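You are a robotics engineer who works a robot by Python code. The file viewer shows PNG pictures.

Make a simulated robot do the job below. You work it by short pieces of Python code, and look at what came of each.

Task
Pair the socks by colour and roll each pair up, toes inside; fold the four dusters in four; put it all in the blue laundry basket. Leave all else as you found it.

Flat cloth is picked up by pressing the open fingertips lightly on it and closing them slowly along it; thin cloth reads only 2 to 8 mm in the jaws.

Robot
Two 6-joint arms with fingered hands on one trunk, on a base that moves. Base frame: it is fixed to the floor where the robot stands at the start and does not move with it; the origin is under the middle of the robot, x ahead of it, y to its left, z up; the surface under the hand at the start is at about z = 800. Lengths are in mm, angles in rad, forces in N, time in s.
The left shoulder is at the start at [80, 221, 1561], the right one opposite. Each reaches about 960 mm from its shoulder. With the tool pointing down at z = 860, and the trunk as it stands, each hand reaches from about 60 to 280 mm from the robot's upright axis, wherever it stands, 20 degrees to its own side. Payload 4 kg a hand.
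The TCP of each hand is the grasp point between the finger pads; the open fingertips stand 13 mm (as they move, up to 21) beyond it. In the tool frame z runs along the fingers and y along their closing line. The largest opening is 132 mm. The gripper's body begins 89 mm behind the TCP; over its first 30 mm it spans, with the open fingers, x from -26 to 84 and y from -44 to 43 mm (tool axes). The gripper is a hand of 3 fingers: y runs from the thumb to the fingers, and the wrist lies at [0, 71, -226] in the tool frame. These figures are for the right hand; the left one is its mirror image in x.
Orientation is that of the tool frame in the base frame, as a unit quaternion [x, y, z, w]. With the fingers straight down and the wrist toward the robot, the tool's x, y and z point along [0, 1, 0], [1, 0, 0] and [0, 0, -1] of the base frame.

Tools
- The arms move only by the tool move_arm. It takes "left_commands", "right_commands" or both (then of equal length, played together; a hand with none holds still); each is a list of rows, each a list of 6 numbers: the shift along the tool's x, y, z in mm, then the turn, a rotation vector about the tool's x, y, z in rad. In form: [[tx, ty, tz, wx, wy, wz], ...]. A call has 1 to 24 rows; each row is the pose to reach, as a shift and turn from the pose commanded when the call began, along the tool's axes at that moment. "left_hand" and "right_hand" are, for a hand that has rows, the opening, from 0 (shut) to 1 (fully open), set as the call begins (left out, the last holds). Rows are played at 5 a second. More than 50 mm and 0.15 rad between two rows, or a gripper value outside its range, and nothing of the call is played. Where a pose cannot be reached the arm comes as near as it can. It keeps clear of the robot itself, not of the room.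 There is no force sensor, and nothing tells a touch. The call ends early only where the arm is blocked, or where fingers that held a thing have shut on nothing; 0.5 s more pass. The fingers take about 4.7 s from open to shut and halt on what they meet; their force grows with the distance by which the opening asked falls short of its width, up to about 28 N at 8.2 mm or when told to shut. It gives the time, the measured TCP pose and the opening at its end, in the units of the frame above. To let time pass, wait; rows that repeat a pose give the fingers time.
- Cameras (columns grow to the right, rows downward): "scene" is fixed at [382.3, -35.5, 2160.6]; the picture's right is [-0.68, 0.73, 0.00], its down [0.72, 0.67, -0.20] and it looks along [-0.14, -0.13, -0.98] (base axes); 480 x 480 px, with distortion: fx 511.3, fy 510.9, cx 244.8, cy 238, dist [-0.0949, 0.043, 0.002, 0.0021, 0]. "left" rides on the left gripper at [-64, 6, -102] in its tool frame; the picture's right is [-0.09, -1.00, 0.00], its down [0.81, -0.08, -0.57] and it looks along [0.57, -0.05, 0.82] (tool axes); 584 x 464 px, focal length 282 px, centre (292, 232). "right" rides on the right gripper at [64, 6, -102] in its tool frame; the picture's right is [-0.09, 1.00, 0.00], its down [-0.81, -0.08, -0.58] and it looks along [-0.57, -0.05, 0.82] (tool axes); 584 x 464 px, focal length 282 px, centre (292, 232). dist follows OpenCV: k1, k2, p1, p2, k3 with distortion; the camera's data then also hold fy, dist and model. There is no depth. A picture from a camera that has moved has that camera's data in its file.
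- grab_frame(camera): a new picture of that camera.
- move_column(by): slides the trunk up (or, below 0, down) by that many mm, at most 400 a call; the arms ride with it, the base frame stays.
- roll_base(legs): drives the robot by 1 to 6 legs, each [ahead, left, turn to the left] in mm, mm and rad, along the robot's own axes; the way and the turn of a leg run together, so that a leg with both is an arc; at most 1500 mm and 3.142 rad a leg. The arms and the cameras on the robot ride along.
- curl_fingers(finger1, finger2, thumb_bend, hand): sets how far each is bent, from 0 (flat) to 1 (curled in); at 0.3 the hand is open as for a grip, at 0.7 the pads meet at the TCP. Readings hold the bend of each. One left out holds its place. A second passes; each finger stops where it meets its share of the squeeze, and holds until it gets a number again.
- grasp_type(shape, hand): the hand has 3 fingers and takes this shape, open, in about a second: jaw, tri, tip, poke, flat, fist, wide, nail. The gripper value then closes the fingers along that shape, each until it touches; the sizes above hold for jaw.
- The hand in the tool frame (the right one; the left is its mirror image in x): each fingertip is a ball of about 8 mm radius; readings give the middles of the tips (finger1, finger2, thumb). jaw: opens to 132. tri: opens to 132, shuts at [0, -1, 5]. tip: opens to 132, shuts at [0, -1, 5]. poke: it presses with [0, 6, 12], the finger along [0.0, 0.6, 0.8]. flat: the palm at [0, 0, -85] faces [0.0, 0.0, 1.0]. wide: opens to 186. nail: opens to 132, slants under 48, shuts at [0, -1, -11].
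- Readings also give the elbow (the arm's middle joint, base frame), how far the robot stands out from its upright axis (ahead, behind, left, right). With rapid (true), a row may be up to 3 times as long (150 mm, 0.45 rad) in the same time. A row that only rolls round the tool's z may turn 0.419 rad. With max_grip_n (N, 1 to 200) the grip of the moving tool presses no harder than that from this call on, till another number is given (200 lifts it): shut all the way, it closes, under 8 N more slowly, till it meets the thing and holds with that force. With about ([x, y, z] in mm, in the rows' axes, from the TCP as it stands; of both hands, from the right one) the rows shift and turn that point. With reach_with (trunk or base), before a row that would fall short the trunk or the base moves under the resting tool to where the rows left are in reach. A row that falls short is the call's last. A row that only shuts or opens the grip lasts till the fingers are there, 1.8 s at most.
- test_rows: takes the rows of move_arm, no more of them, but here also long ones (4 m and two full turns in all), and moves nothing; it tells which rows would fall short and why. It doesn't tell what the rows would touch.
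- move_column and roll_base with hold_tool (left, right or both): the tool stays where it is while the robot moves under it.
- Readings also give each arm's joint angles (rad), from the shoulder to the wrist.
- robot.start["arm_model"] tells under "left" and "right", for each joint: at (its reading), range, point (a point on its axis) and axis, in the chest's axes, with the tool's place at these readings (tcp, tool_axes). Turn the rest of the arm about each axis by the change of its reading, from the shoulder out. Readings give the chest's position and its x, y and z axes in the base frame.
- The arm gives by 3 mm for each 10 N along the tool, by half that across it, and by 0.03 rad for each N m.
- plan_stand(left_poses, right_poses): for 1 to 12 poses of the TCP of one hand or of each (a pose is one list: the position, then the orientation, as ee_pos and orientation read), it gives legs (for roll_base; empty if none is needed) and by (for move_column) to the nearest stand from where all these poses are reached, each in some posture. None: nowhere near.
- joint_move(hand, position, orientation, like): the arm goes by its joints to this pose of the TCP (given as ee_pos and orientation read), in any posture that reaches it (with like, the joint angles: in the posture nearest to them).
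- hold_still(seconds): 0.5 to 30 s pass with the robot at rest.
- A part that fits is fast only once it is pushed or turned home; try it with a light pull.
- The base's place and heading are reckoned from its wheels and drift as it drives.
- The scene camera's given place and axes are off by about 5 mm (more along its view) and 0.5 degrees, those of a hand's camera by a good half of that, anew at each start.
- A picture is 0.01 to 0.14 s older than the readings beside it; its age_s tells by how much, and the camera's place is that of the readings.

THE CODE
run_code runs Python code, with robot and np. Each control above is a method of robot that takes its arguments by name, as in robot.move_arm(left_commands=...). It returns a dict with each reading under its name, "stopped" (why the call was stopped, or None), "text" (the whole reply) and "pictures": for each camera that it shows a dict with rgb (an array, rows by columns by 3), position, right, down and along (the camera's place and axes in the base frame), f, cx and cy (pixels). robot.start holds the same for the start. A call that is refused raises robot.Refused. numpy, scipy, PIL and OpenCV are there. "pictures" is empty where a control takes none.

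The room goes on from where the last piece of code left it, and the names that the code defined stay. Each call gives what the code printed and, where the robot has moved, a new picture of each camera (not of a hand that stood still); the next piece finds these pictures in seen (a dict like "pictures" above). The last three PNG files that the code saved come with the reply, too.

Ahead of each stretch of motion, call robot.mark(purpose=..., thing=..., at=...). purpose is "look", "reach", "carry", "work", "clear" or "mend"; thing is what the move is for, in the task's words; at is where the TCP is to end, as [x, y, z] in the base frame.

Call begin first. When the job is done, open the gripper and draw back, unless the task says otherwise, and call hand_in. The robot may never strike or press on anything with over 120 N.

Request:
begin()

```text
The code runs in /workdir/runs/start0.
t: 0.0
left_ee_pos: [563.2, -65.5, 992.4]
left_orientation: [0.707, 0.707, 0.0, -0.001]
left_finger_gap: 132.0
left_shape: jaw
left_bend: [0.3, 0.3, 0.3]
left_fingertips: [[-11.8, 73.7, 4.7], [11.5, 74.9, 4.5], [-0.5, -75.2, 4.2]]
left_joint angles: [-0.476, 0.784, 0.0, 0.595, 0.33, -1.997, 0.517]
left_elbow: [339.0, 87.0, 1322.0]
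right_ee_pos: [351.9, -525.6, 912.0]
right_orientation: [0.707, 0.707, 0.0, 0.0]
right_finger_gap: 132.0
right_shape: jaw
right_bend: [0.3, 0.3, 0.3]
right_fingertips: [[12.4, 73.2, 5.2], [-11.6, 73.6, 4.7], [0.1, -74.6, 4.1]]
right_joint angles: [0.728, 0.215, 0.0, 1.283, -0.49, -2.004, -0.82]
right_elbow: [167.0, -299.0, 1203.0]
trunk travel left (down, up): [-813.0, 27.0]
robot x, y, heading: [-0.5, 2.3, 0.003]
stands out: [700.0, 290.0, 320.0, 580.0]
chest position: [4.1, -2.4, 1560.8]
chest axes: [[1.0, 0.0, -0.0027], [0.0, 1.0, 0.0015], [0.0027, -0.0015, 1.0]]
at 0 s; pictures: scene, right, left
```

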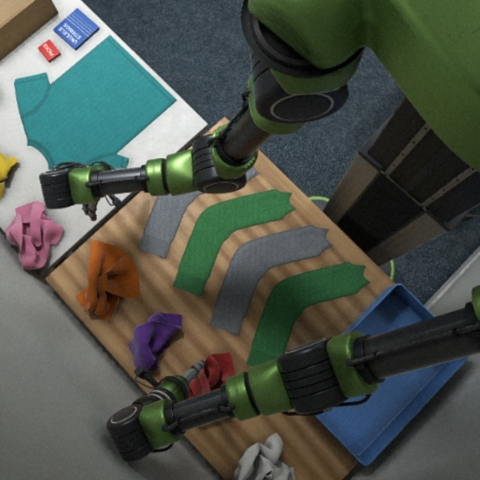

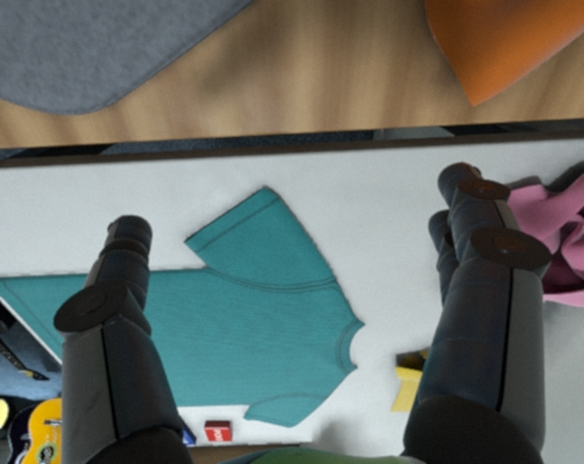

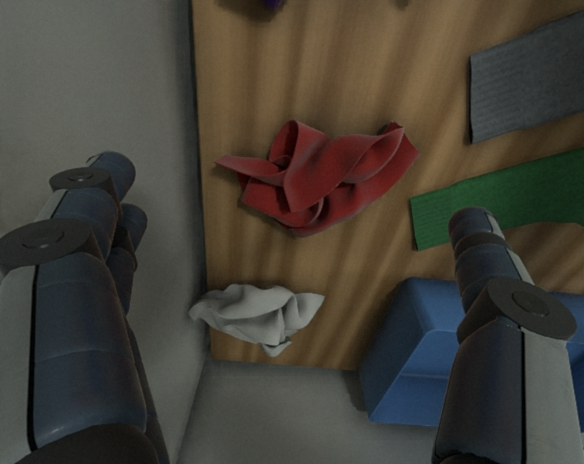

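```python
import numpy as np, cv2
from PIL import Image
s=robot.start
for k,v in s.items():
    if k not in('pictures','text'): print(k,v)
for c,p in s['pictures'].items():
    print(c,{k:(v if k!='rgb' else v.shape) for k,v in p.items()})
im=s['pictures']['scene']['rgb']
Image.fromarray(im).resize((1440,1440),Image.LANCZOS).save('scene_big.png')
print([m for m in dir(robot) if not m.startswith('_')])
```

```text
stopped None
t 0.0
left_ee_pos [563.2, -65.5, 992.4]
left_orientation [0.707, 0.707, 0.0, -0.001]
left_finger_gap 132.0
left_shape jaw
left_bend [0.3, 0.3, 0.3]
left_fingertips [[-11.8, 73.7, 4.7], [11.5, 74.9, 4.5], [-0.5, -75.2, 4.2]]
left_joint angles [-0.476, 0.784, 0.0, 0.595, 0.33, -1.997, 0.517]
left_elbow [339.0, 87.0, 1322.0]
right_ee_pos [351.9, -525.6, 912.0]
right_orientation [0.707, 0.707, 0.0, 0.0]
right_finger_gap 132.0
right_shape jaw
right_bend [0.3, 0.3, 0.3]
right_fingertips [[12.4, 73.2, 5.2], [-11.6, 73.6, 4.7], [0.1, -74.6, 4.1]]
right_joint angles [0.728, 0.215, 0.0, 1.283, -0.49, -2.004, -0.82]
right_elbow [167.0, -299.0, 1203.0]
trunk travel left (down, up) [-813.0, 27.0]
robot x, y, heading [-0.5, 2.3, 0.003]
stands out [700.0, 290.0, 320.0, 580.0]
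chest position [4.1, -2.4, 1560.8]
chest axes [[1.0, 0.0, -0.0027], [0.0, 1.0, 0.0015], [0.0027, -0.0015, 1.0]]
arm_model {'left': {'at': [-0.477, 0.78453, 0.0, 0.59446, 0.32952, -1.99753, 0.51679], 'range': [[-1.8675, 1.8675], [-1.15192, 2.16421], [0.0, 0.0], [0.03491, 2.56563], [-2.86234, 2.86234], [-2.00713, 2.00713], [-3.00197, 3.00197]], 'point': [[75.6, 223.4, 103.6], [75.9, 223.2, 0.0], [146.7, 186.6, -79.4], [335.7, 88.9, -237.7], [424.9, 42.8, -295.5], [627.8, -62.1, -339.2], [583.0, -62.1, -393.0]], 'axis': [[-0.0027, 0.0015, 1.0], [-0.4591, -0.8884, 0.0001], [0.0, 0.0, 0.0], [-0.4591, -0.8884, 0.0001], [-0.8726, 0.451, 0.1878], [-0.3804, -0.8684, 0.3179], [0.6401, 0.0009, 0.7683]], 'slides': [False, False, False, False, False, False, False], 'tcp': [557.9, -62.4, -565.1], 'tool_axes': [[0.0009, 1.0, -0.0019], [1.0, -0.0009, 0.0036], [0.0036, -0.0019, -1.0]]}, 'right': {'at': [0.7285, 0.21468, 0.0, 1.28247, -0.49079, -2.00416, -0.82013], 'range': [[-1.8675, 1.8675], [-1.15192, 2.16421], [0.0, 0.0], [0.03491, 2.56563], [-2.86234, 2.86234], [-2.00713, 2.00713], [-3.00197, 3.00197]], 'point': [[75.6, -218.3, 104.3], [75.9, -218.5, 0.7], [94.0, -234.6, -109.2], [164.1, -296.8, -357.3], [243.5, -367.7, -402.9], [416.7, -522.1, -419.3], [371.9, -522.3, -473.1]], 'axis': [[0.0027, -0.0015, -1.0], [-0.6657, -0.7462, -0.0006], [0.0, 0.0, 0.0], [-0.6657, -0.7462, -0.0006], [0.7444, -0.664, -0.0707], [-0.5625, -0.6805, 0.4695], [-0.6392, -0.0023, -0.7691]], 'slides': [False, False, False, False, False, False, False], 'tcp': [347.0, -522.8, -645.2], 'tool_axes': [[0.0001, 1.0, -0.0031], [1.0, -0.0001, 0.0047], [0.0047, -0.0031, -1.0]]}}
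scene {'position': array([ 382.3,  -35.5, 2160.6]), 'right': array([-0.6833,  0.7302,  0.    ]), 'down': array([ 0.7159,  0.67  , -0.1964]), 'along': array([-0.1434, -0.1342, -0.9805]), 'f': 511.3, 'cx': 244.8, 'cy': 238.0, 'fy': 510.9, 'dist': array([-0.0949,  0.043 ,  0.002 ,  0.0021,  0.    ]), 'model': 'radial', 'age_s': 0.124, 'rgb': (480, 480, 3)}
right {'position': array([ 358. , -463.4, 1013.8]), 'right': array([ 0.9956, -0.0936, -0.0021]), 'down': array([-0.0754, -0.8141,  0.5758]), 'along': array([-0.0556, -0.5731, -0.8176]), 'f': 281.7, 'cx': 292.0, 'cy': 232.0, 'age_s': 0.031, 'rgb': (464, 584, 3)}
left {'position': array([ 568.5, -129.3, 1094.8]), 'right': array([-0.9958, -0.0913,  0.003 ]), 'down': array([-0.0729,  0.8144,  0.5757]), 'along': array([-0.0551,  0.573 , -0.8177]), 'f': 281.7, 'cx': 292.0, 'cy': 232.0, 'age_s': 0.048, 'rgb': (464, 584, 3)}
['Refused', 'start']
at 0 s; pictures: scene_big.png
```

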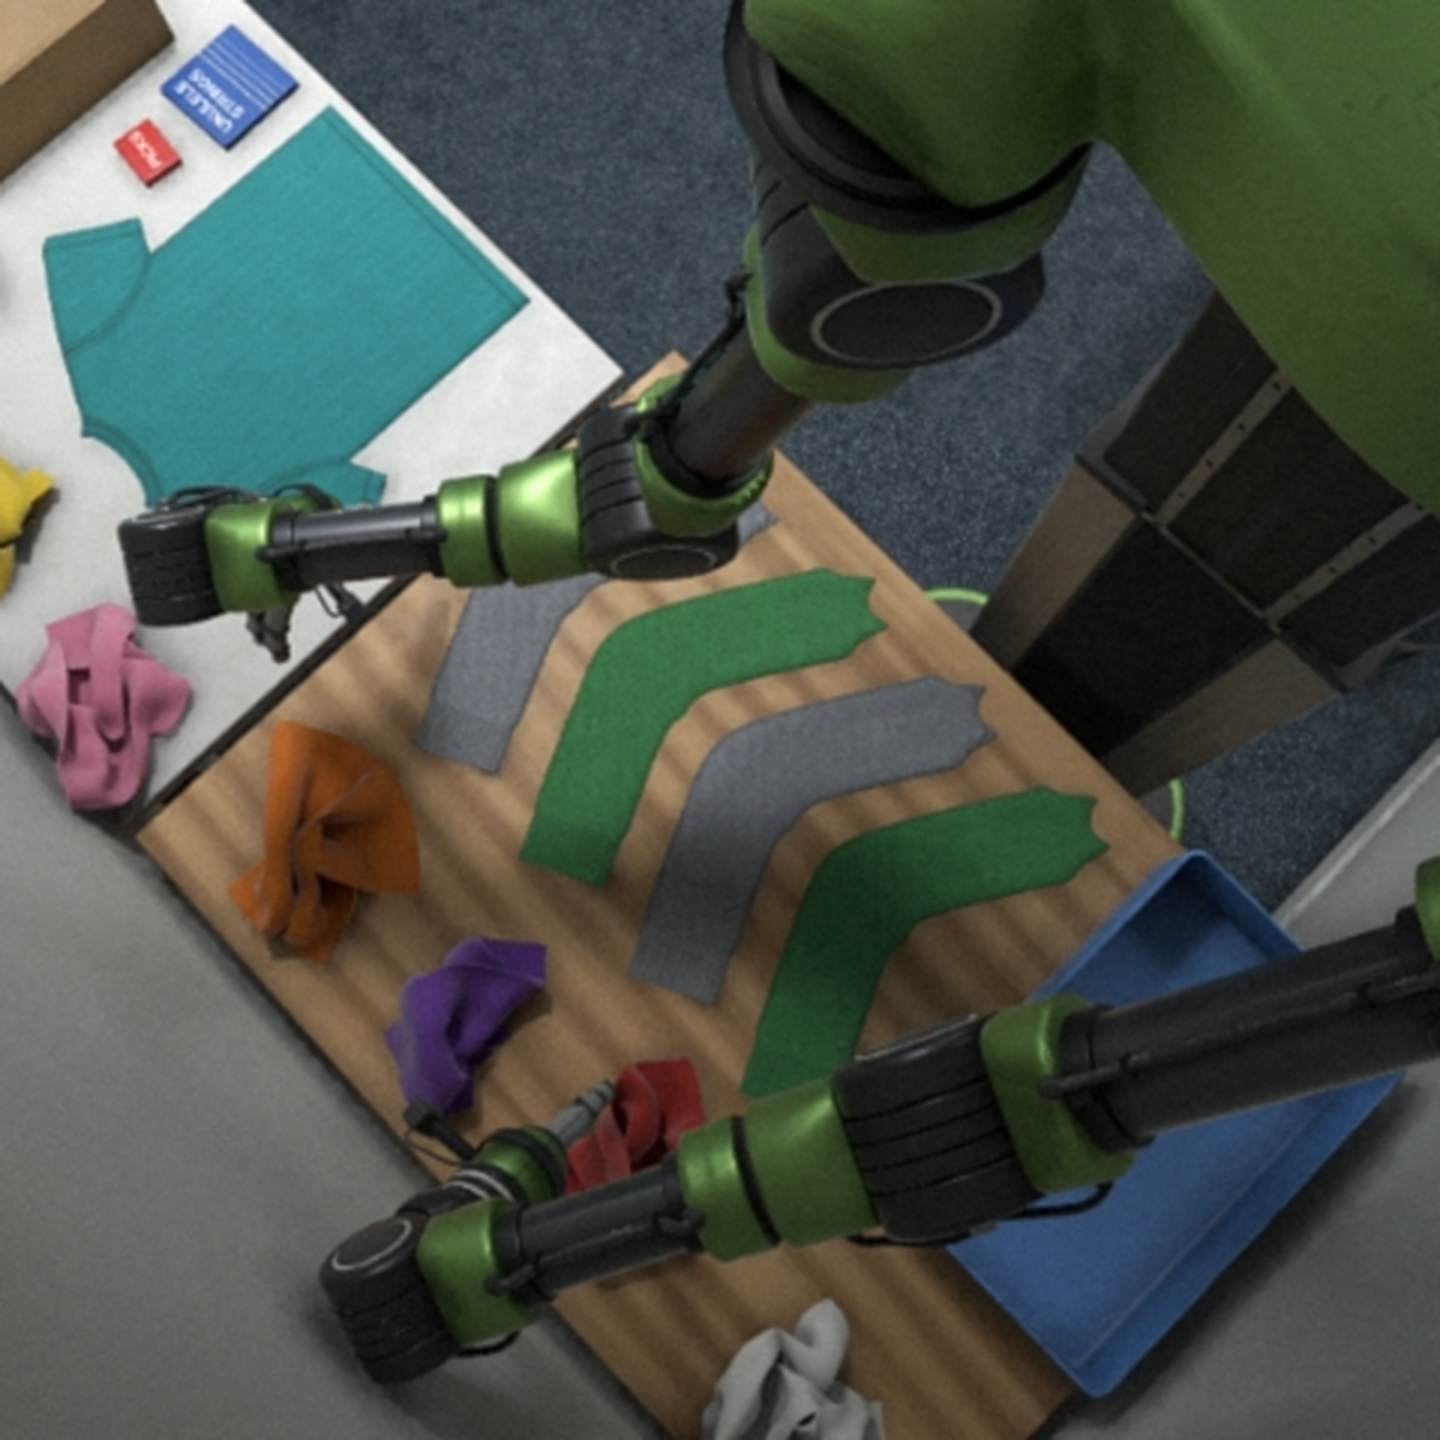

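```python
from scipy.spatial.transform import Rotation as Rot, Slerp
def proj(p,P):
    P=np.asarray(P,float); d=P-np.asarray(p['position'])
    x=d@p['right']; y=d@p['down']; z=d@p['along']
    z=np.where(z<1e-3,np.nan,z)
    x=x/z;y=y/z
    if 'dist' in p:
        k1,k2,p1,p2,k3=p['dist']; r2=x*x+y*y
        f=1+k1*r2+k2*r2**2+k3*r2**3
        x,y=x*f+2*p1*x*y+p2*(r2+2*x*x), y*f+p1*(r2+2*y*y)+2*p2*x*y
    return np.stack([p['f']*x+p['cx'],p.get('fy',p['f'])*y+p['cy']],-1)
def ray(p,u,v):
    if 'dist' in p:
        K=np.array([[p['f'],0,p['cx']],[0,p.get('fy',p['f']),p['cy']],[0,0,1]])
        x,y=cv2.undistortPoints(np.array([[[u,v]]],float),K,np.array(p['dist']))[0,0]
    else: x=(u-p['cx'])/p['f'];y=(v-p['cy'])/p['f']
    d=x*np.array(p['right'])+y*np.array(p['down'])+np.array(p['along']); return d/np.linalg.norm(d)
def bp(p,u,v,z=800):
    d=ray(p,u,v);o=np.array(p['position']); return o+d*(z-o[2])/d[2]
def tri(obs):
    A=np.zeros((3,3));b=np.zeros(3)
    for p,u,v in obs:
        d=ray(p,u,v);M=np.eye(3)-np.outer(d,d);A+=M;b+=M@np.array(p['position'])
    X=np.linalg.solve(A,b)
    return X,[np.round(proj(p,X)-[u,v],1) for p,u,v in obs]
def ortho(p,xr=(-50,750),yr=(-620,520),z=800,sc=1.2,name=None,grid=50,gain=1.0,pts=None):
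    # picture: up = +x, left = +y
    xs=np.arange(xr[1],xr[0],-1/sc); ys=np.arange(yr[1],yr[0],-1/sc)
    Y,X=np.meshgrid(ys,xs); uv=proj(p,np.stack([X,Y,np.full_like(X,z)],-1))
    uv=np.nan_to_num(uv,nan=-100).astype(np.float32)
    im=cv2.remap(np.ascontiguousarray(p['rgb']),uv[...,0],uv[...,1],cv2.INTER_CUBIC)
    if gain!=1: im=np.clip(im*gain,0,255).astype(np.uint8)
    if grid:
        ov=im.copy()
        for x in range(int(np.ceil(xr[0]/grid))*grid,int(xr[1])+1,grid):
            r=int((xr[1]-x)*sc); cv2.line(ov,(0,r),(im.shape[1],r),(255,255,255),1)
        for y in range(int(np.ceil(yr[0]/grid))*grid,int(yr[1])+1,grid):
            c=int((yr[1]-y)*sc); cv2.line(ov,(c,0),(c,im.shape[0]),(255,255,255),1)
        im=cv2.addWeighted(ov,0.22,im,0.78,0)
        for x in range(int(np.ceil(xr[0]/grid))*grid,int(xr[1])+1,grid):
            r=int((xr[1]-x)*sc); cv2.putText(im,str(x),(2,r-2),cv2.FONT_HERSHEY_SIMPLEX,0.42,(255,255,0),1,cv2.LINE_AA)
        for y in range(int(np.ceil(yr[0]/grid))*grid,int(yr[1])+1,grid):
            c=int((yr[1]-y)*sc); cv2.putText(im,str(y),(c+2,12),cv2.FONT_HERSHEY_SIMPLEX,0.42,(255,255,0),1,cv2.LINE_AA)
    if pts is not None:
        for q in pts: cv2.drawMarker(im,(int((yr[1]-q[1])*sc),int((xr[1]-q[0])*sc)),(0,255,255),cv2.MARKER_CROSS,10,1)
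    if name: Image.fromarray(im).save(name)
    return im
P0=s['pictures']
ortho(P0['scene'],name='o_scene.png',gain=1.2)
ortho(P0['left'],name='o_left.png',gain=1.5,xr=(200,750),yr=(-250,520),sc=1.5)
ortho(P0['right'],name='o_right.png',xr=(0,750),yr=(-1100,-300),sc=1.2)
```

```text
at 0 s; pictures: o_scene.png, o_left.png, o_right.png
```

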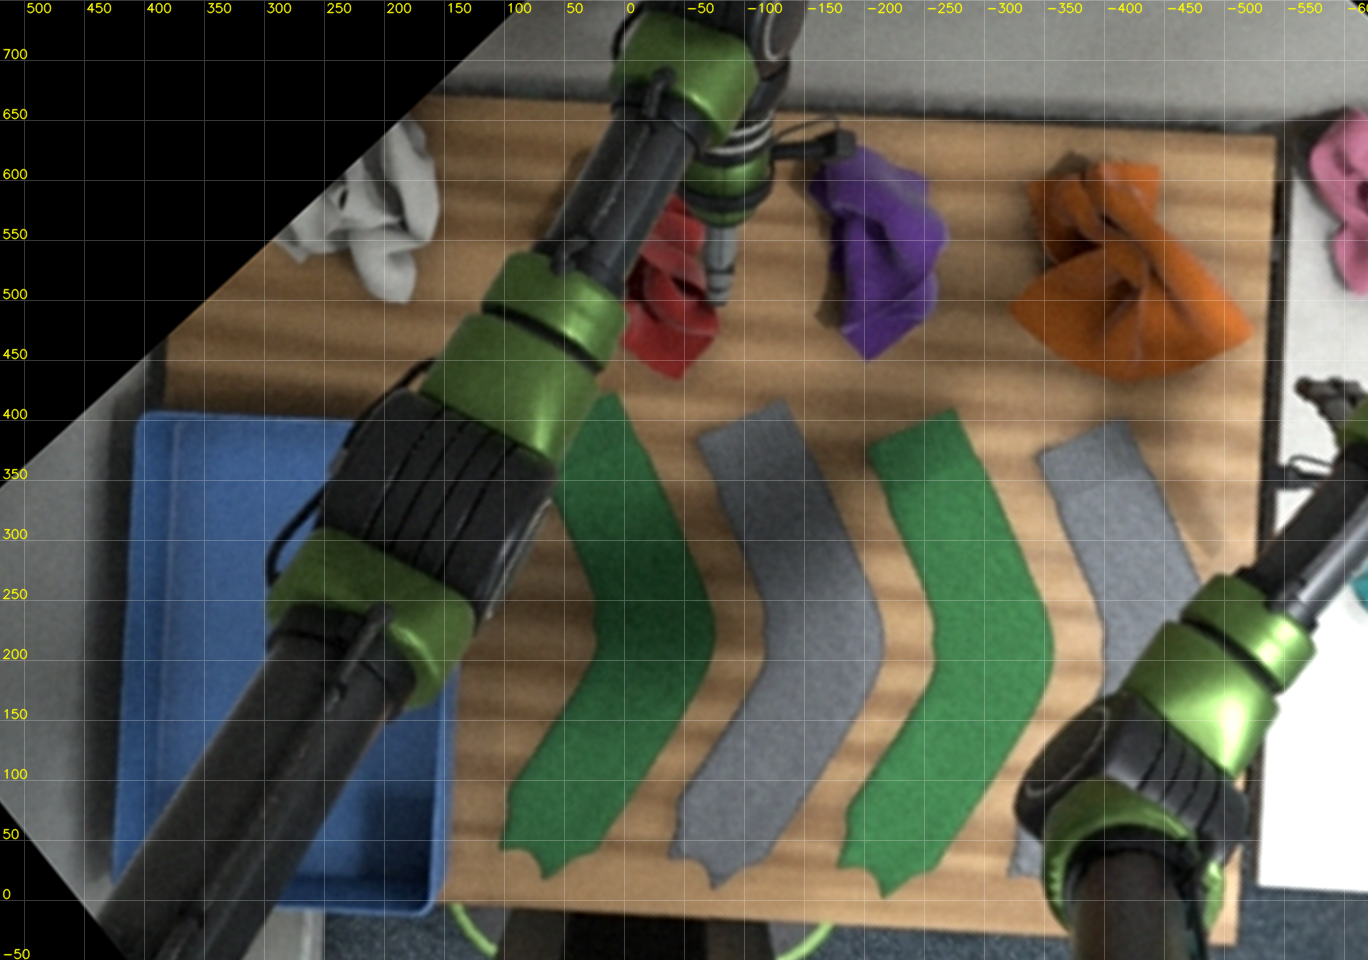

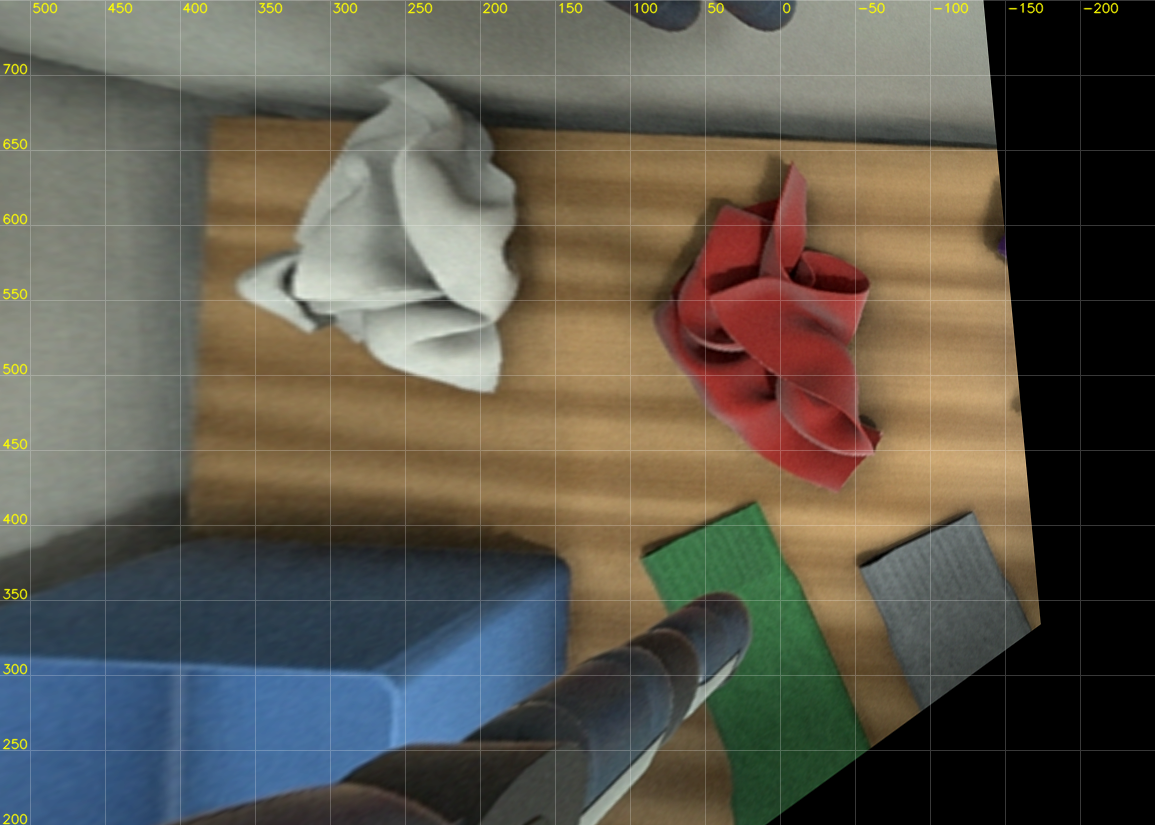

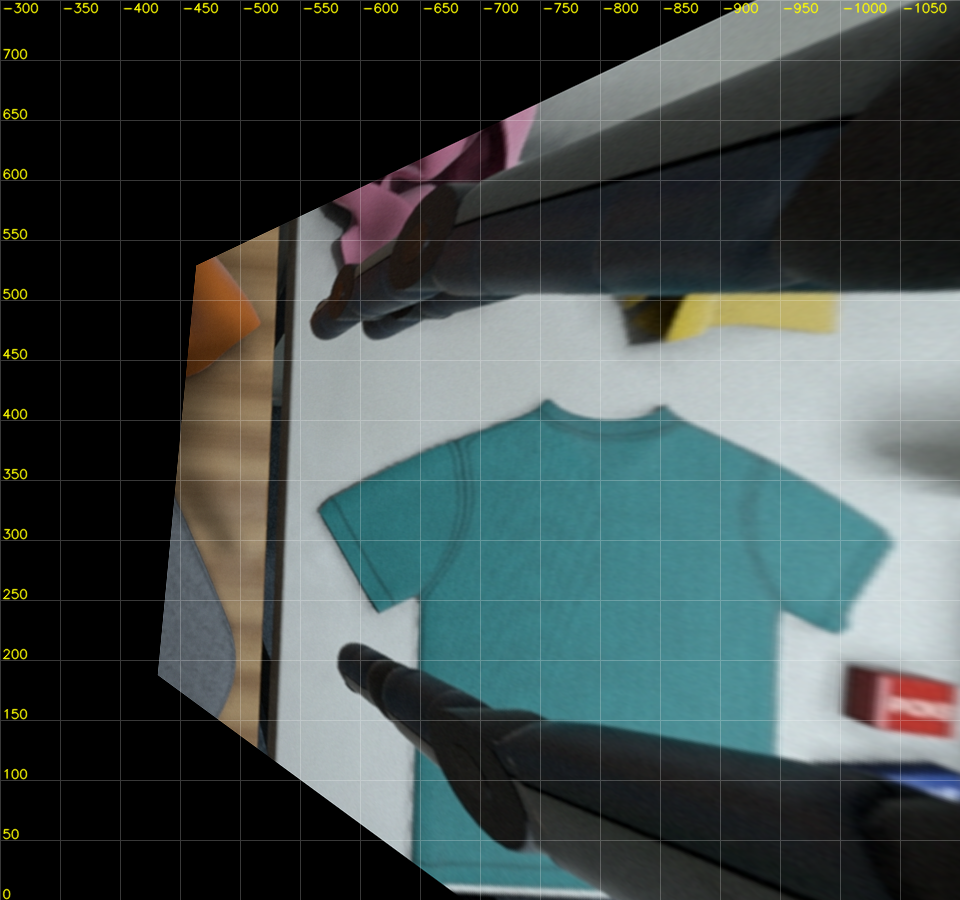

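```python
from scipy.optimize import least_squares
AM=s['arm_model']; JI=[0,1,3,4,5,6]
def rodr(a,t):
    K=np.array([[0,-a[2],a[1]],[a[2],0,-a[0]],[-a[1],a[0],0]]); return np.eye(3)+np.sin(t)*K+(1-np.cos(t))*K@K
MOD={}
for h in AM:
    m=AM[h]; MOD[h]=dict(at=np.array(m['at'])[JI],rng=np.array(m['range'])[JI],pt=np.array(m['point'])[JI],ax=np.array([np.array(a)/np.linalg.norm(a) for a in np.array(m['axis'])[JI]]),tcp=np.array(m['tcp']),R=Rot.from_matrix(np.array(m['tool_axes']).T).as_matrix())
def fk(h,q,full=False):
    m=MOD[h];R=np.eye(3);t=np.zeros(3);pts=[];axs=[]
    for i in range(6):
        pts.append(R@m['pt'][i]+t);axs.append(R@m['ax'][i])
        Ri=rodr(m['ax'][i],q[i]-m['at'][i]);ti=m['pt'][i]-Ri@m['pt'][i]
        t=R@ti+t;R=R@Ri
    p=R@m['tcp']+t;Rt=R@m['R']
    return (p,Rt,np.array(pts),np.array(axs)) if full else (p,Rt)
def ik(h,p,R,q0,chest,n=60):
    q=np.array(q0,float);pc=np.asarray(p)-chest;m=MOD[h]
    for it in range(n):
        pp,RR,pts,axs=fk(h,q,True)
        e=np.r_[pc-pp,300*Rot.from_matrix(R@RR.T).as_rotvec()]
        if np.linalg.norm(e)<0.3:break
        J=np.r_[np.cross(axs,pp-pts).T,300*axs.T]
        dq=J.T@np.linalg.solve(J@J.T+100*np.eye(6),e)
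        dq*=min(1,0.4/np.abs(dq).max())
        q=np.clip(q+dq,m['rng'][:,0],m['rng'][:,1])
    return q,np.linalg.norm(e)
def Rdown(yaw,tilt=0,roll=0):
    # yaw: direction (deg, base) in which tool y (thumb->fingers) points; tilt about tool x; roll about tool y
    a=np.radians(yaw);y=np.array([np.cos(a),np.sin(a),0]);z=np.array([0,0,-1.]);x=np.cross(y,z)
    return np.c_[x,y,z]@Rot.from_euler('x',tilt,degrees=True).as_matrix()@Rot.from_euler('y',roll,degrees=True).as_matrix()
for h in MOD:
    p,R,pts,axs=fk(h,MOD[h]['at'],True); print(h,np.round(R.T@(pts[4]-p)),np.round(R.T@(pts[5]-p)),np.round(R.T@axs[5],3))
    p,R,pts,axs=fk(h,np.zeros(6),True); print(np.round(pts),np.round(axs,2),np.round(p),np.round(R,2))
def reachmap(h,chest,R,z=805,xs=range(650,-1,-100),ys=range(300,-501,-100),seeds=None):
    for x in xs:
        row=''
        for y in ys:
            best=None
            for sd in seeds or [[0,0.3,1.2,0,-1.0,a] for a in (-2.5,0,2.5)]:
                q,e=ik(h,[x,y,z],R,sd,np.array(chest))
                if e<1 and q[4]<0.0: best=q;break
            row+=('   --------  ' if best is None else ' %4.1f/%4.1f   '%(best[4],best[5]))
        print('%4d'%x,row)
for ch in ([0,0,1400],[-150,0,1350]):
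  for yaw in (0,90,180):
    print(ch,yaw); reachmap('right',ch,Rdown(yaw))
```

```text
left [  -0.   71. -226.] [  -0.   26. -172.] [ 0.     0.643 -0.766]
[[  76.  223.  104.]
 [  76.  223.    0.]
 [ 115.  223. -375.]
 [  77.  222. -484.]
 [  78.  222. -717.]
 [  78.  222. -787.]] [[-0.  0.  1.]
 [ 0. -1.  0.]
 [ 0. -1.  0.]
 [-0.  0.  1.]
 [ 0. -1.  0.]
 [-0.  0.  1.]] [ 169.  222. -935.] [[-0.    0.76  0.64]
 [ 1.    0.   -0.  ]
 [-0.    0.64 -0.76]]
right [   0.   71. -226.] [  -0.   26. -172.] [ 0.    -0.643  0.766]
[[  76. -218.  104.]
 [  76. -218.    1.]
 [ 115. -219. -374.]
 [  77. -219. -484.]
 [  78. -220. -716.]
 [  78. -220. -786.]] [[ 0. -0. -1.]
 [ 0. -1.  0.]
 [ 0. -1.  0.]
 [ 0. -0. -1.]
 [-0. -1.  0.]
 [ 0. -0. -1.]] [ 169. -220. -934.] [[-0.    0.76  0.64]
 [ 1.    0.   -0.  ]
 [-0.    0.64 -0.76]]
[0, 0, 1400] 0
 650    --------     --------     --------     --------     --------     --------     --------     --------     --------  
 550    --------     --------     --------     --------     --------     --------     --------     --------   -1.9/-0.5   
 450    --------   -1.8/ 0.7      --------     --------     --------     --------     --------     --------     --------  
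 350    --------   -2.0/ 1.0      --------     --------     --------     --------     --------     --------     --------  
 250  -1.8/ 1.2    -1.9/ 1.2      --------     --------     --------     --------     --------     --------     --------  
 150  -1.7/ 1.3    -1.9/ 1.4    -1.9/ 1.3      --------     --------     --------     --------     --------   -2.0/-1.3   
  50  -1.6/ 1.5    -1.7/ 1.6    -1.8/ 1.5    -1.8/ 1.5    -1.7/ 1.3    -2.0/ 0.4    -1.8/-1.1    -1.7/-1.4    -1.8/-1.5   
[0, 0, 1400] 90
 650    --------     --------     --------     --------   -1.6/-1.2    -1.6/-1.4    -1.5/-1.5    -1.3/-1.6    -1.1/-1.6   
 550    --------     --------   -1.7/-0.8    -1.9/-1.1    -1.8/-1.3    -1.7/-1.5    -1.6/-1.6    -1.5/-1.8    -1.3/-1.9   
 450    --------   -1.8/-0.6      --------     --------   -2.0/-1.3    -1.8/-1.5    -1.7/-1.7    -1.5/-1.9    -1.3/-2.0   
 350    --------     --------     --------     --------     --------   -1.9/-1.4    -1.6/-1.7    -1.4/-1.9    -1.3/-2.2   
 250  -1.9/-0.3      --------     --------     --------     --------   -1.9/-1.2    -1.5/-1.6    -1.3/-2.1    -1.2/-2.4   
 150    --------     --------     --------     --------     --------     --------   -1.4/-1.6    -1.0/-2.4    -1.0/-2.7   
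  50    --------     --------     --------     --------     --------     --------   -1.5/-1.0    -0.8/ 2.8    -0.9/ 3.0   
[0, 0, 1400] 180
 650    --------     --------   -0.8/-2.3    -0.9/-2.6    -0.9/-2.8      --------   -0.9/ 2.9    -0.9/ 2.7    -0.9/ 2.4   
 550    --------   -1.0/-2.1    -1.1/-2.3    -1.0/-2.6    -1.0/-2.8      --------   -1.0/ 2.9    -1.0/ 2.6    -1.1/ 2.4   
 450  -1.1/-1.8    -1.2/-2.1    -1.2/-2.3    -1.1/-2.4    -1.1/-2.7      --------   -1.0/ 2.8    -1.1/ 2.5    -1.2/ 2.3   
 350  -1.3/-1.8    -1.3/-2.0    -1.3/-2.1    -1.2/-2.3    -1.1/-2.5      --------   -1.0/ 2.7    -1.2/ 2.3    -1.3/ 2.2   
 250  -1.4/-1.7    -1.5/-1.8    -1.5/-1.9    -1.4/-2.0    -1.1/-2.1    -0.8/-2.9    -1.0/ 2.3    -1.3/ 2.0    -1.4/ 1.9   
 150  -1.6/-1.6    -1.7/-1.6    -1.7/-1.7    -1.6/-1.6    -1.5/-1.5    -1.3/-1.5    -1.4/ 1.5    -1.6/ 1.6    -1.7/ 1.7   
  50  -1.7/-1.4    -1.8/-1.5    -1.9/-1.4      --------     --------     --------     --------     --------     --------  
[-150, 0, 1350] 0
 650    --------     --------     --------     --------     --------     --------     --------     --------     --------  
 550    --------     --------     --------     --------     --------     --------     --------     --------     --------  
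 450    --------     --------     --------     --------     --------     --------     --------     --------     --------  
 350    --------     --------     --------     --------     --------     --------     --------     --------     --------  
 250    --------     --------     --------     --------     --------     --------     --------     --------     --------  
 150  -1.9/ 1.2      --------     --------     --------     --------     --------     --------     --------     --------  
  50  -1.9/ 1.4      --------     --------     --------     --------     --------     --------     --------     --------  
[-150, 0, 1350] 90
 650    --------     --------     --------     --------     --------     --------     --------     --------     --------  
 550    --------     --------     --------     --------     --------   -1.5/-1.4    -1.5/-1.5    -1.3/-1.6      --------  
 450    --------     --------     --------   -1.9/-1.2    -1.9/-1.4    -1.8/-1.5    -1.7/-1.7    -1.5/-1.8    -1.4/-1.9   
 350    --------   -1.8/-0.7      --------     --------   -2.0/-1.4    -1.9/-1.6    -1.7/-1.8    -1.6/-1.9    -1.4/-2.1   
 250    --------     --------     --------     --------     --------   -2.0/-1.5    -1.8/-1.8    -1.6/-2.0    -1.4/-2.2   
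 150    --------     --------     --------     --------     --------   -2.0/-1.4    -1.7/-1.7    -1.5/-2.1    -1.4/-2.3   
  50    --------     --------     --------     --------     --------     --------   -1.6/-1.7    -1.3/-2.3    -1.2/-2.6   
[-150, 0, 1350] 180
 650    --------     --------     --------     --------     --------     --------     --------     --------     --------  
 550    --------     --------   -0.8/-2.4    -0.9/-2.7    -1.0/-2.9      --------   -1.0/ 3.0    -0.9/ 2.7    -0.9/ 2.5   
 450    --------   -1.0/-2.2    -1.1/-2.4    -1.1/-2.6    -1.1/-2.9      --------   -1.1/ 2.9    -1.1/ 2.7    -1.1/ 2.5   
 350  -1.1/-2.0    -1.2/-2.2    -1.3/-2.4    -1.2/-2.6    -1.2/-2.8      --------   -1.2/ 2.9    -1.2/ 2.7    -1.2/ 2.4   
 250  -1.3/-2.0    -1.4/-2.1    -1.4/-2.3    -1.3/-2.4    -1.2/-2.7      --------   -1.2/ 2.8    -1.3/ 2.5    -1.4/ 2.3   
 150  -1.5/-1.9    -1.5/-2.0    -1.5/-2.1    -1.4/-2.2    -1.2/-2.4    -1.0/-3.0    -1.1/ 2.6    -1.3/ 2.3    -1.5/ 2.1   
  50  -1.6/-1.7    -1.7/-1.8    -1.7/-1.9    -1.6/-1.9    -1.4/-1.9    -0.8/-2.7    -1.2/ 2.0    -1.5/ 1.9    -1.7/ 1.9
at 0 s; pictures: none, as the robot has not moved
```

```python
def zoom(p,box,k=4,name=None,gain=1.0,step=20):
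    u0,v0,u1,v1=box; im=p['rgb'][v0:v1,u0:u1].astype(float)*gain
    im=cv2.resize(np.clip(im,0,255).astype(np.uint8),None,fx=k,fy=k,interpolation=cv2.INTER_CUBIC)
    if step:
        for u in range(-(-u0//step)*step,u1,step):
            c=int((u-u0+.5)*k); cv2.line(im,(c,0),(c,8),(255,255,0),1); cv2.putText(im,str(u),(c+2,18),0,0.4,(255,255,0),1,cv2.LINE_AA)
        for v in range(-(-v0//step)*step,v1,step):
            r=int((v-v0+.5)*k); cv2.line(im,(0,r),(8,r),(255,255,0),1); cv2.putText(im,str(v),(10,r+4),0,0.4,(255,255,0),1,cv2.LINE_AA)
    if name: Image.fromarray(im).save(name)
    return im
S,L,Rr=P0['scene'],P0['left'],P0['right']
f=lambda u,v:((u+.5)/3-.5,(v+.5)/3-.5)
print('grey cuff a',tri([(S,*f(628,975)),(L,470,56)]))
print('grey cuff b',tri([(S,*f(714,1004)),(L,472,144)]))
print('green cuff a',tri([(S,*f(741,1091)),(L,411,198)]))
print('orange corner',tri([(S,*f(277,720)),(Rr,476,105)]))
print('basket far right rim',tri([(S,*f(945,1250)),(L,424,331)]))
print('basket far left rim',tri([(S,*f(1098,1395)),(L,371,422)]))
for z in (0,80): print('baseboard',z,bp(S,*f(1290,925),z),bp(S,*f(1438,770),z),bp(S,*f(1275,915),z),bp(S,*f(1438,742),z))
zoom(L,(150,230,584,464),3,'a.png',1.7)
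zoom(L,(380,0,584,280),4,'b.png',1.7)
```

```text
grey cuff a (array([ 417.39498419, -129.06323426,  817.1402051 ]), [array([0.3, 0.4]), array([ 1. , -1.8])])
grey cuff b (array([384.53042071, -58.39068381, 821.23708365]), [array([0.1, 0.2]), array([ 0.5, -0.6])])
green cuff a (array([421.99408547,   7.93854056, 816.50589966]), [array([-0. , -0.1]), array([-0.2,  0.1])])
orange corner (array([ 470.51631047, -513.49013658,  822.63099847]), [array([0.8, 0.5]), array([0.6, 4.4])])
basket far right rim (array([380.25838016, 197.9240129 , 864.2853089 ]), [array([  0.5, -11.1]), array([-17.6,   8.5])])
basket far left rim (array([397.84813896, 368.37851111, 901.22283583]), [array([ 0.4, -1.4]), array([-1.9,  0.5])])
baseboard 0 [-248.26925324  447.51753482    0.        ] [-570.52536603  467.02892695    0.        ] [-244.50402572  422.69067513    0.        ] [-603.25822097  441.568278      0.        ]
baseboard 80 [-224.92132199  429.63296443   80.        ] [-535.24533766  448.42191308   80.        ] [-221.29550861  405.72536271   80.        ] [-566.76620131  423.90398927   80.        ]
at 0 s; pictures: a.png, b.png
```

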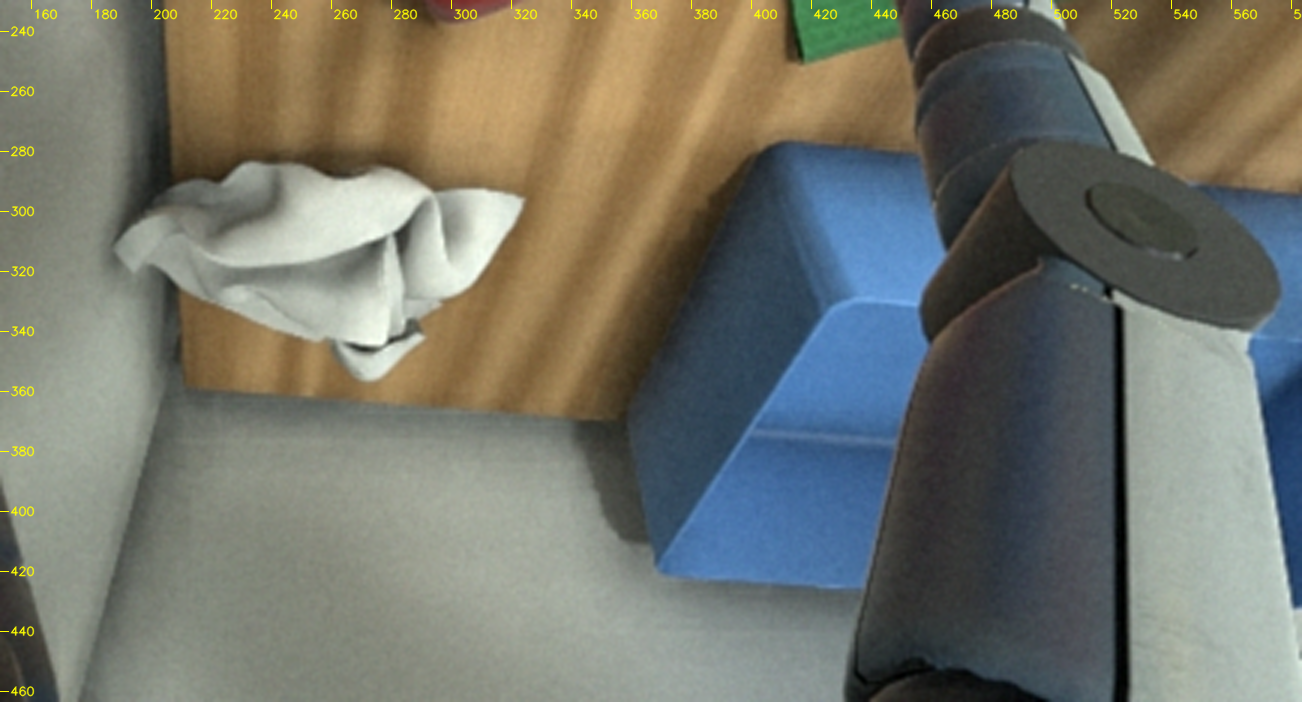

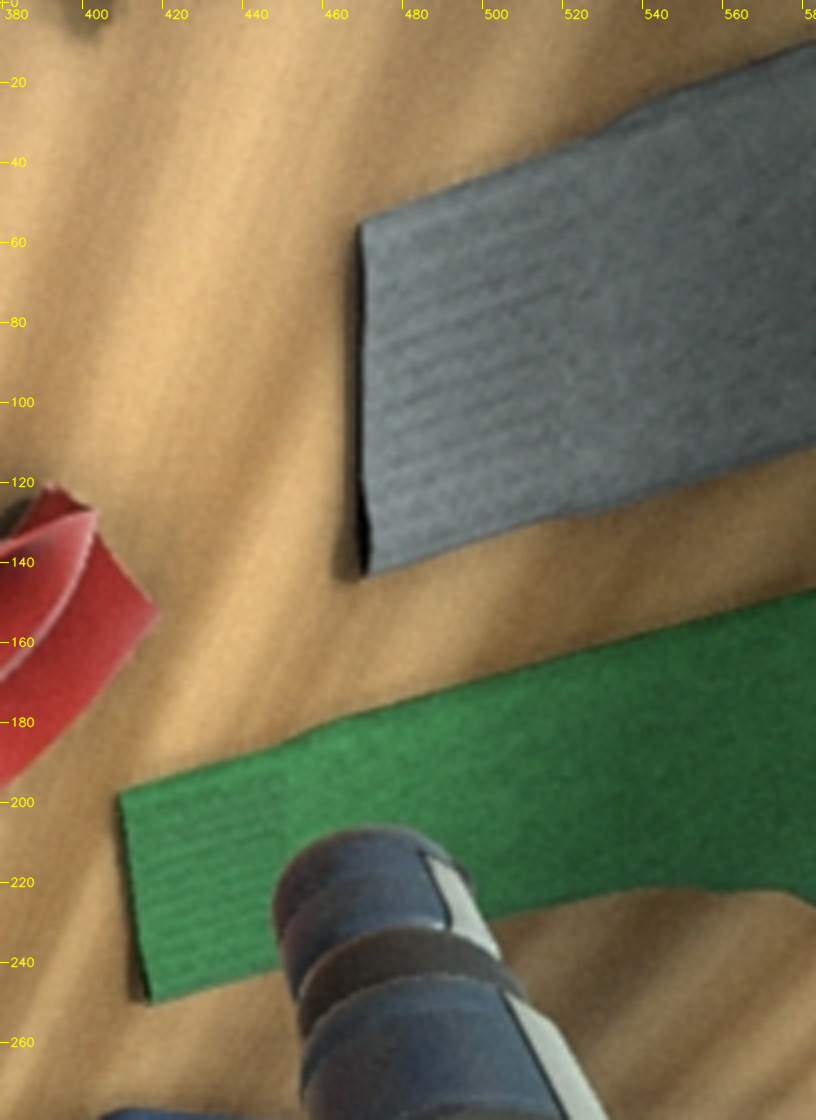

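```python
for uv in [(203,362),(190,410),(176,464)]:
    d=ray(L,*uv);o=L['position']
    print([np.round(o+d*(y-o[1])/d[1]) for y in (385,400,420)])
for z in (890,900,910): print(z,np.round(bp(L,424,331,z)),np.round(bp(L,369,420,z)),[np.round(bp(S,*f(*q),z)) for q in [(1195,850),(1100,1398),(1405,1075),(945,1250)]])
print('base',bp(L,405,277),bp(L,357,371))
im=ortho(S,xr=(-30,450),yr=(-520,180),z=803,sc=2,name='a.png',gain=1.3)
```

```text
[array([687., 385., 804.]), array([691., 400., 795.]), array([695., 420., 784.])]
[array([688., 385., 886.]), array([691., 400., 880.]), array([696., 420., 872.])]
[array([687., 385., 956.]), array([690., 400., 952.]), array([695., 420., 947.])]
890 [386. 143. 890.] [391. 387. 890.] [array([ 18., 150., 890.]), array([402., 376., 890.]), array([ 41., 398., 890.]), array([400., 210., 890.])]
900 [395. 130. 900.] [399. 362. 900.] [array([ 21., 148., 900.]), array([401., 373., 900.]), array([ 44., 394., 900.]), array([400., 208., 900.])]
910 [404. 116. 910.] [408. 337. 910.] [array([ 24., 147., 910.]), array([401., 370., 910.]), array([ 46., 391., 910.]), array([400., 206., 910.])]
base [378.81231886 141.87650645 800.        ] [391.02207724 398.29512523 800.        ]
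at 0 s; pictures: a.png
```

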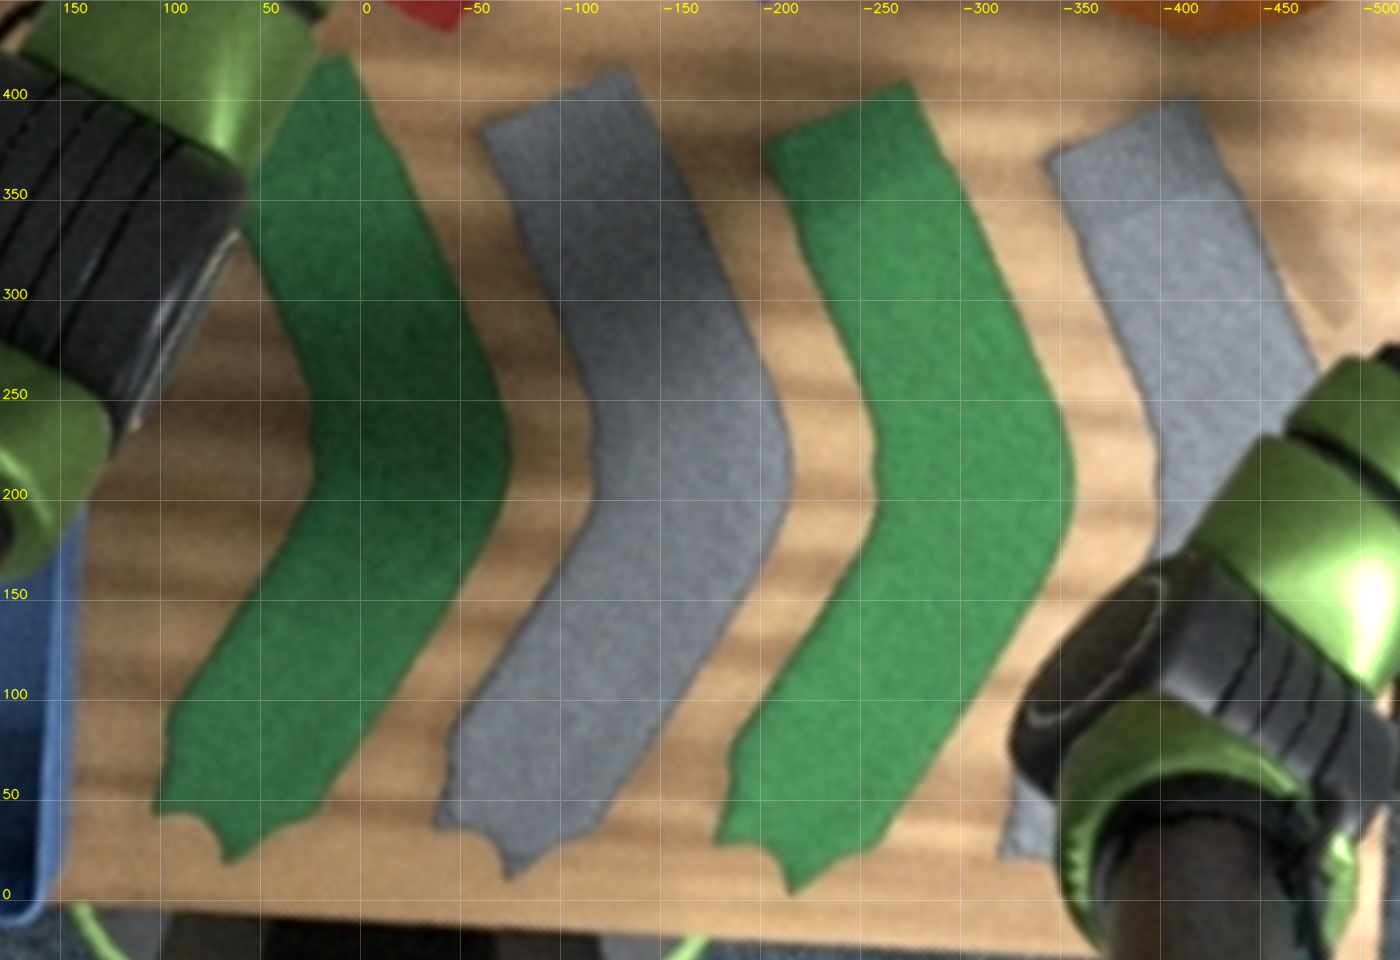

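```python
SEEDS=[[a,0.3,1.2,0,-1.0,b] for a in (0,) for b in (-2.3,0,2.3)]
def solve(h,p,R,chest,seeds=None):
    out=[]
    for sd in seeds or SEEDS:
        q,e=ik(h,p,R,sd,np.array(chest,float))
        if e<1 and not any(np.abs(q-o).max()<0.05 for o in out): out.append(q)
    return out
def margin(h,q):
    r=MOD[h]['rng']; return np.minimum(q-r[:,0],r[:,1]-q).min()
def report(chest,poses):
    print('chest',chest)
    for n,h,p,R in poses:
        o=solve(h,p,R,chest); print('  ',n,h,[ (np.round(q,1).tolist(),round(margin(h,q),2)) for q in o][:2])
poses=[('toe1','right',[70,50,805],Rdown(-31)),('toe3','right',[60,-230,805],Rdown(-31)),('toe4','right',[55,-370,805],Rdown(-31)),('toe4up','right',[55,-370,950],Rdown(-31)),
('cuff1','left',[385,35,805],Rdown(202)),('cuff4','left',[365,-390,805],Rdown(202)),
('r0-','left',[40,-215,815],Rdown(149,-50)),('r0+','left',[70,-230,815],Rdown(149,50)),
('r1-','left',[360,-250,830],Rdown(202,-50)),('r1+','left',[400,-235,830],Rdown(202,50)),
('white','left',[560,230,820],Rdown(135)),('orange','right',[540,-410,820],Rdown(-135)),('bask','left',[120,260,830],Rdown(90))]
print(Rdown(180,50)[:,2])
for ch in ([-150,-150,1400],[-120,-150,1330],[-100,-100,1400]): report(ch,poses)
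```

```text
[ 7.66044443e-01 -9.38133875e-17 -6.42787610e-01]
chest [-150, -150, 1400]
   toe1 right [([-1.1, 0.1, 1.5, 0.7, -1.6, 1.7], np.float64(0.39))]
   toe3 right [([-0.5, -0.4, 2.1, 0.6, -2.0, 1.2], np.float64(0.04))]
   toe4 right []
   toe4up right []
   cuff1 left [([-0.2, 0.0, 1.6, -0.4, -1.1, -2.5], np.float64(0.48))]
   cuff4 left [([-0.9, 0.8, 0.4, -0.7, -1.1, -1.5], np.float64(0.36))]
   r0- left [([-1.0, 0.1, 1.5, 0.1, -1.8, -2.7], np.float64(0.22))]
   r0+ left [([-1.8, -0.4, 1.7, -1.7, -1.3, -1.3], np.float64(0.07)), ([-1.8, -0.4, 1.7, 1.5, 1.3, 1.9], np.float64(0.07))]
   r1- left [([-0.5, 0.9, 0.3, 0.1, -1.3, -2.3], np.float64(0.3))]
   r1+ left [([-1.0, 0.3, 0.9, -1.6, -1.4, -1.3], np.float64(0.65))]
   white left [([0.3, 0.8, 0.5, 0.7, -1.1, 1.7], np.float64(0.46))]
   orange right [([0.2, 0.6, 0.9, 0.6, -1.1, 2.0], np.float64(0.87))]
   bask left []
chest [-120, -150, 1330]
   toe1 right [([-1.1, 0.1, 1.8, 0.7, -1.7, 1.9], np.float64(0.27))]
   toe3 right []
   toe4 right []
   toe4up right []
   cuff1 left [([-0.2, -0.0, 1.9, -0.4, -1.3, -2.6], np.float64(0.41))]
   cuff4 left [([-1.0, 0.6, 1.0, -0.7, -1.5, -1.8], np.float64(0.54))]
   r0- left [([-1.1, 0.1, 1.8, 0.1, -2.0, -2.6], np.float64(0.01))]
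   r0+ left []
   r1- left [([-0.5, 0.6, 1.0, 0.1, -1.7, -2.3], np.float64(0.26))]
   r1+ left [([-1.0, 0.2, 1.3, -1.6, -1.4, -1.5], np.float64(0.61))]
   white left [([0.4, 0.6, 1.1, 0.6, -1.4, 2.0], np.float64(0.62))]
   orange right [([0.2, 0.5, 1.3, 0.6, -1.4, 2.2], np.float64(0.64))]
   bask left []
chest [-100, -100, 1400]
   toe1 right [([-1.1, -0.0, 1.7, 0.7, -1.6, 1.7], np.float64(0.41))]
   toe3 right [([-0.4, -0.6, 2.2, 0.6, -2.0, 1.0], np.float64(0.03))]
   toe4 right []
   toe4up right []
   cuff1 left [([-0.3, -0.1, 1.8, -0.5, -1.2, -2.4], np.float64(0.63))]
   cuff4 left []
   r0- left [([-1.2, 0.2, 1.5, 0.1, -1.8, -2.5], np.float64(0.25))]
   r0+ left []
   r1- left [([-0.6, 0.7, 0.6, 0.1, -1.5, -2.2], np.float64(0.55))]
   r1+ left [([-1.1, 0.4, 0.8, -1.6, -1.5, -1.2], np.float64(0.51))]
   white left [([0.3, 0.5, 1.0, 0.6, -1.2, 2.0], np.float64(0.77))]
   orange right [([0.3, 0.4, 1.2, 0.6, -1.3, 2.0], np.float64(0.74))]
   bask left []
at 0 s; pictures: none, as the robot has not moved
```

```python
poses=[('toe1','right',[70,50,812],Rdown(149)),('toe4','right',[55,-370,812],Rdown(149)),('toe4up','right',[55,-370,980],Rdown(149)),
('cuff1','left',[365,35,812],Rdown(202)),('cuff4','left',[350,-390,812],Rdown(202)),('cuff1up','left',[365,0,980],Rdown(202)),
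('r0-','right',[60,-225,815],Rdown(149,-50)),('r0+','right',[40,-215,815],Rdown(149,50)),
('rm-','right',[200,-300,825],Rdown(165,-50)),('rm+','right',[170,-290,825],Rdown(160,50)),
('l0-','left',[60,-225,815],Rdown(149,-50)),('l0+','left',[40,-215,815],Rdown(149,50)),
('l1-','left',[380,-245,830],Rdown(202,-50)),('l1+','left',[350,-255,830],Rdown(202,50)),
('lm-','left',[240,-300,825],Rdown(185,-50)),
('g0-','left',[65,-85,815],Rdown(149,-50)),('g1-','left',[385,-105,830],Rdown(202,-50)),('gm-','left',[240,-160,825],Rdown(185,-50))]
print([p[0] for p in poses])
for ch in ([-200,-150,1400],[-200,-200,1400],[-200,-200,1440],[-250,-200,1400],[-250,-250,1380],[-200,-250,1420]):
    print(ch,[round(float(max([margin(h,q) for q in solve(h,p,R,ch)]+[-1])),2) for n,h,p,R in poses])
```

```text
['toe1', 'toe4', 'toe4up', 'cuff1', 'cuff4', 'cuff1up', 'r0-', 'r0+', 'rm-', 'rm+', 'l0-', 'l0+', 'l1-', 'l1+', 'lm-', 'g0-', 'g1-', 'gm-']
[-200, -150, 1400] [0.21, 0.33, -1.0, 0.46, -1.0, 0.36, 0.24, -1.0, 0.2, 0.6, 0.22, 0.16, -1.0, 0.63, 0.4, -1.0, -1.0, 0.34]
[-200, -200, 1400] [0.24, 0.36, -1.0, 0.34, 0.65, 0.27, 0.26, -1.0, 0.22, 0.49, 0.15, 0.11, -1.0, 0.69, 0.47, -1.0, -1.0, 0.29]
[-200, -200, 1440] [0.34, 0.48, -1.0, 0.38, -1.0, 0.3, 0.37, -1.0, 0.31, 0.49, 0.14, 0.1, -1.0, 0.67, 0.44, -1.0, -1.0, 0.28]
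[-250, -200, 1400] [0.32, 0.42, -1.0, 0.35, -1.0, 0.27, 0.25, -1.0, 0.27, 0.68, 0.06, 0.5, -1.0, 0.76, -1.0, -1.0, -1.0, 0.25]
[-250, -250, 1380] [0.34, 0.4, 0.0, 0.21, 0.74, 0.17, 0.21, -1.0, 0.24, 0.58, -1.0, 0.43, -1.0, 0.85, 0.39, 0.07, -1.0, 0.17]
[-200, -250, 1420] [0.37, 0.46, 0.01, 0.22, 0.81, 0.19, 0.33, -1.0, 0.3, 0.42, 0.06, -1.0, -1.0, 0.76, 0.43, 0.01, -1.0, 0.19]
at 0 s; pictures: none, as the robot has not moved
```

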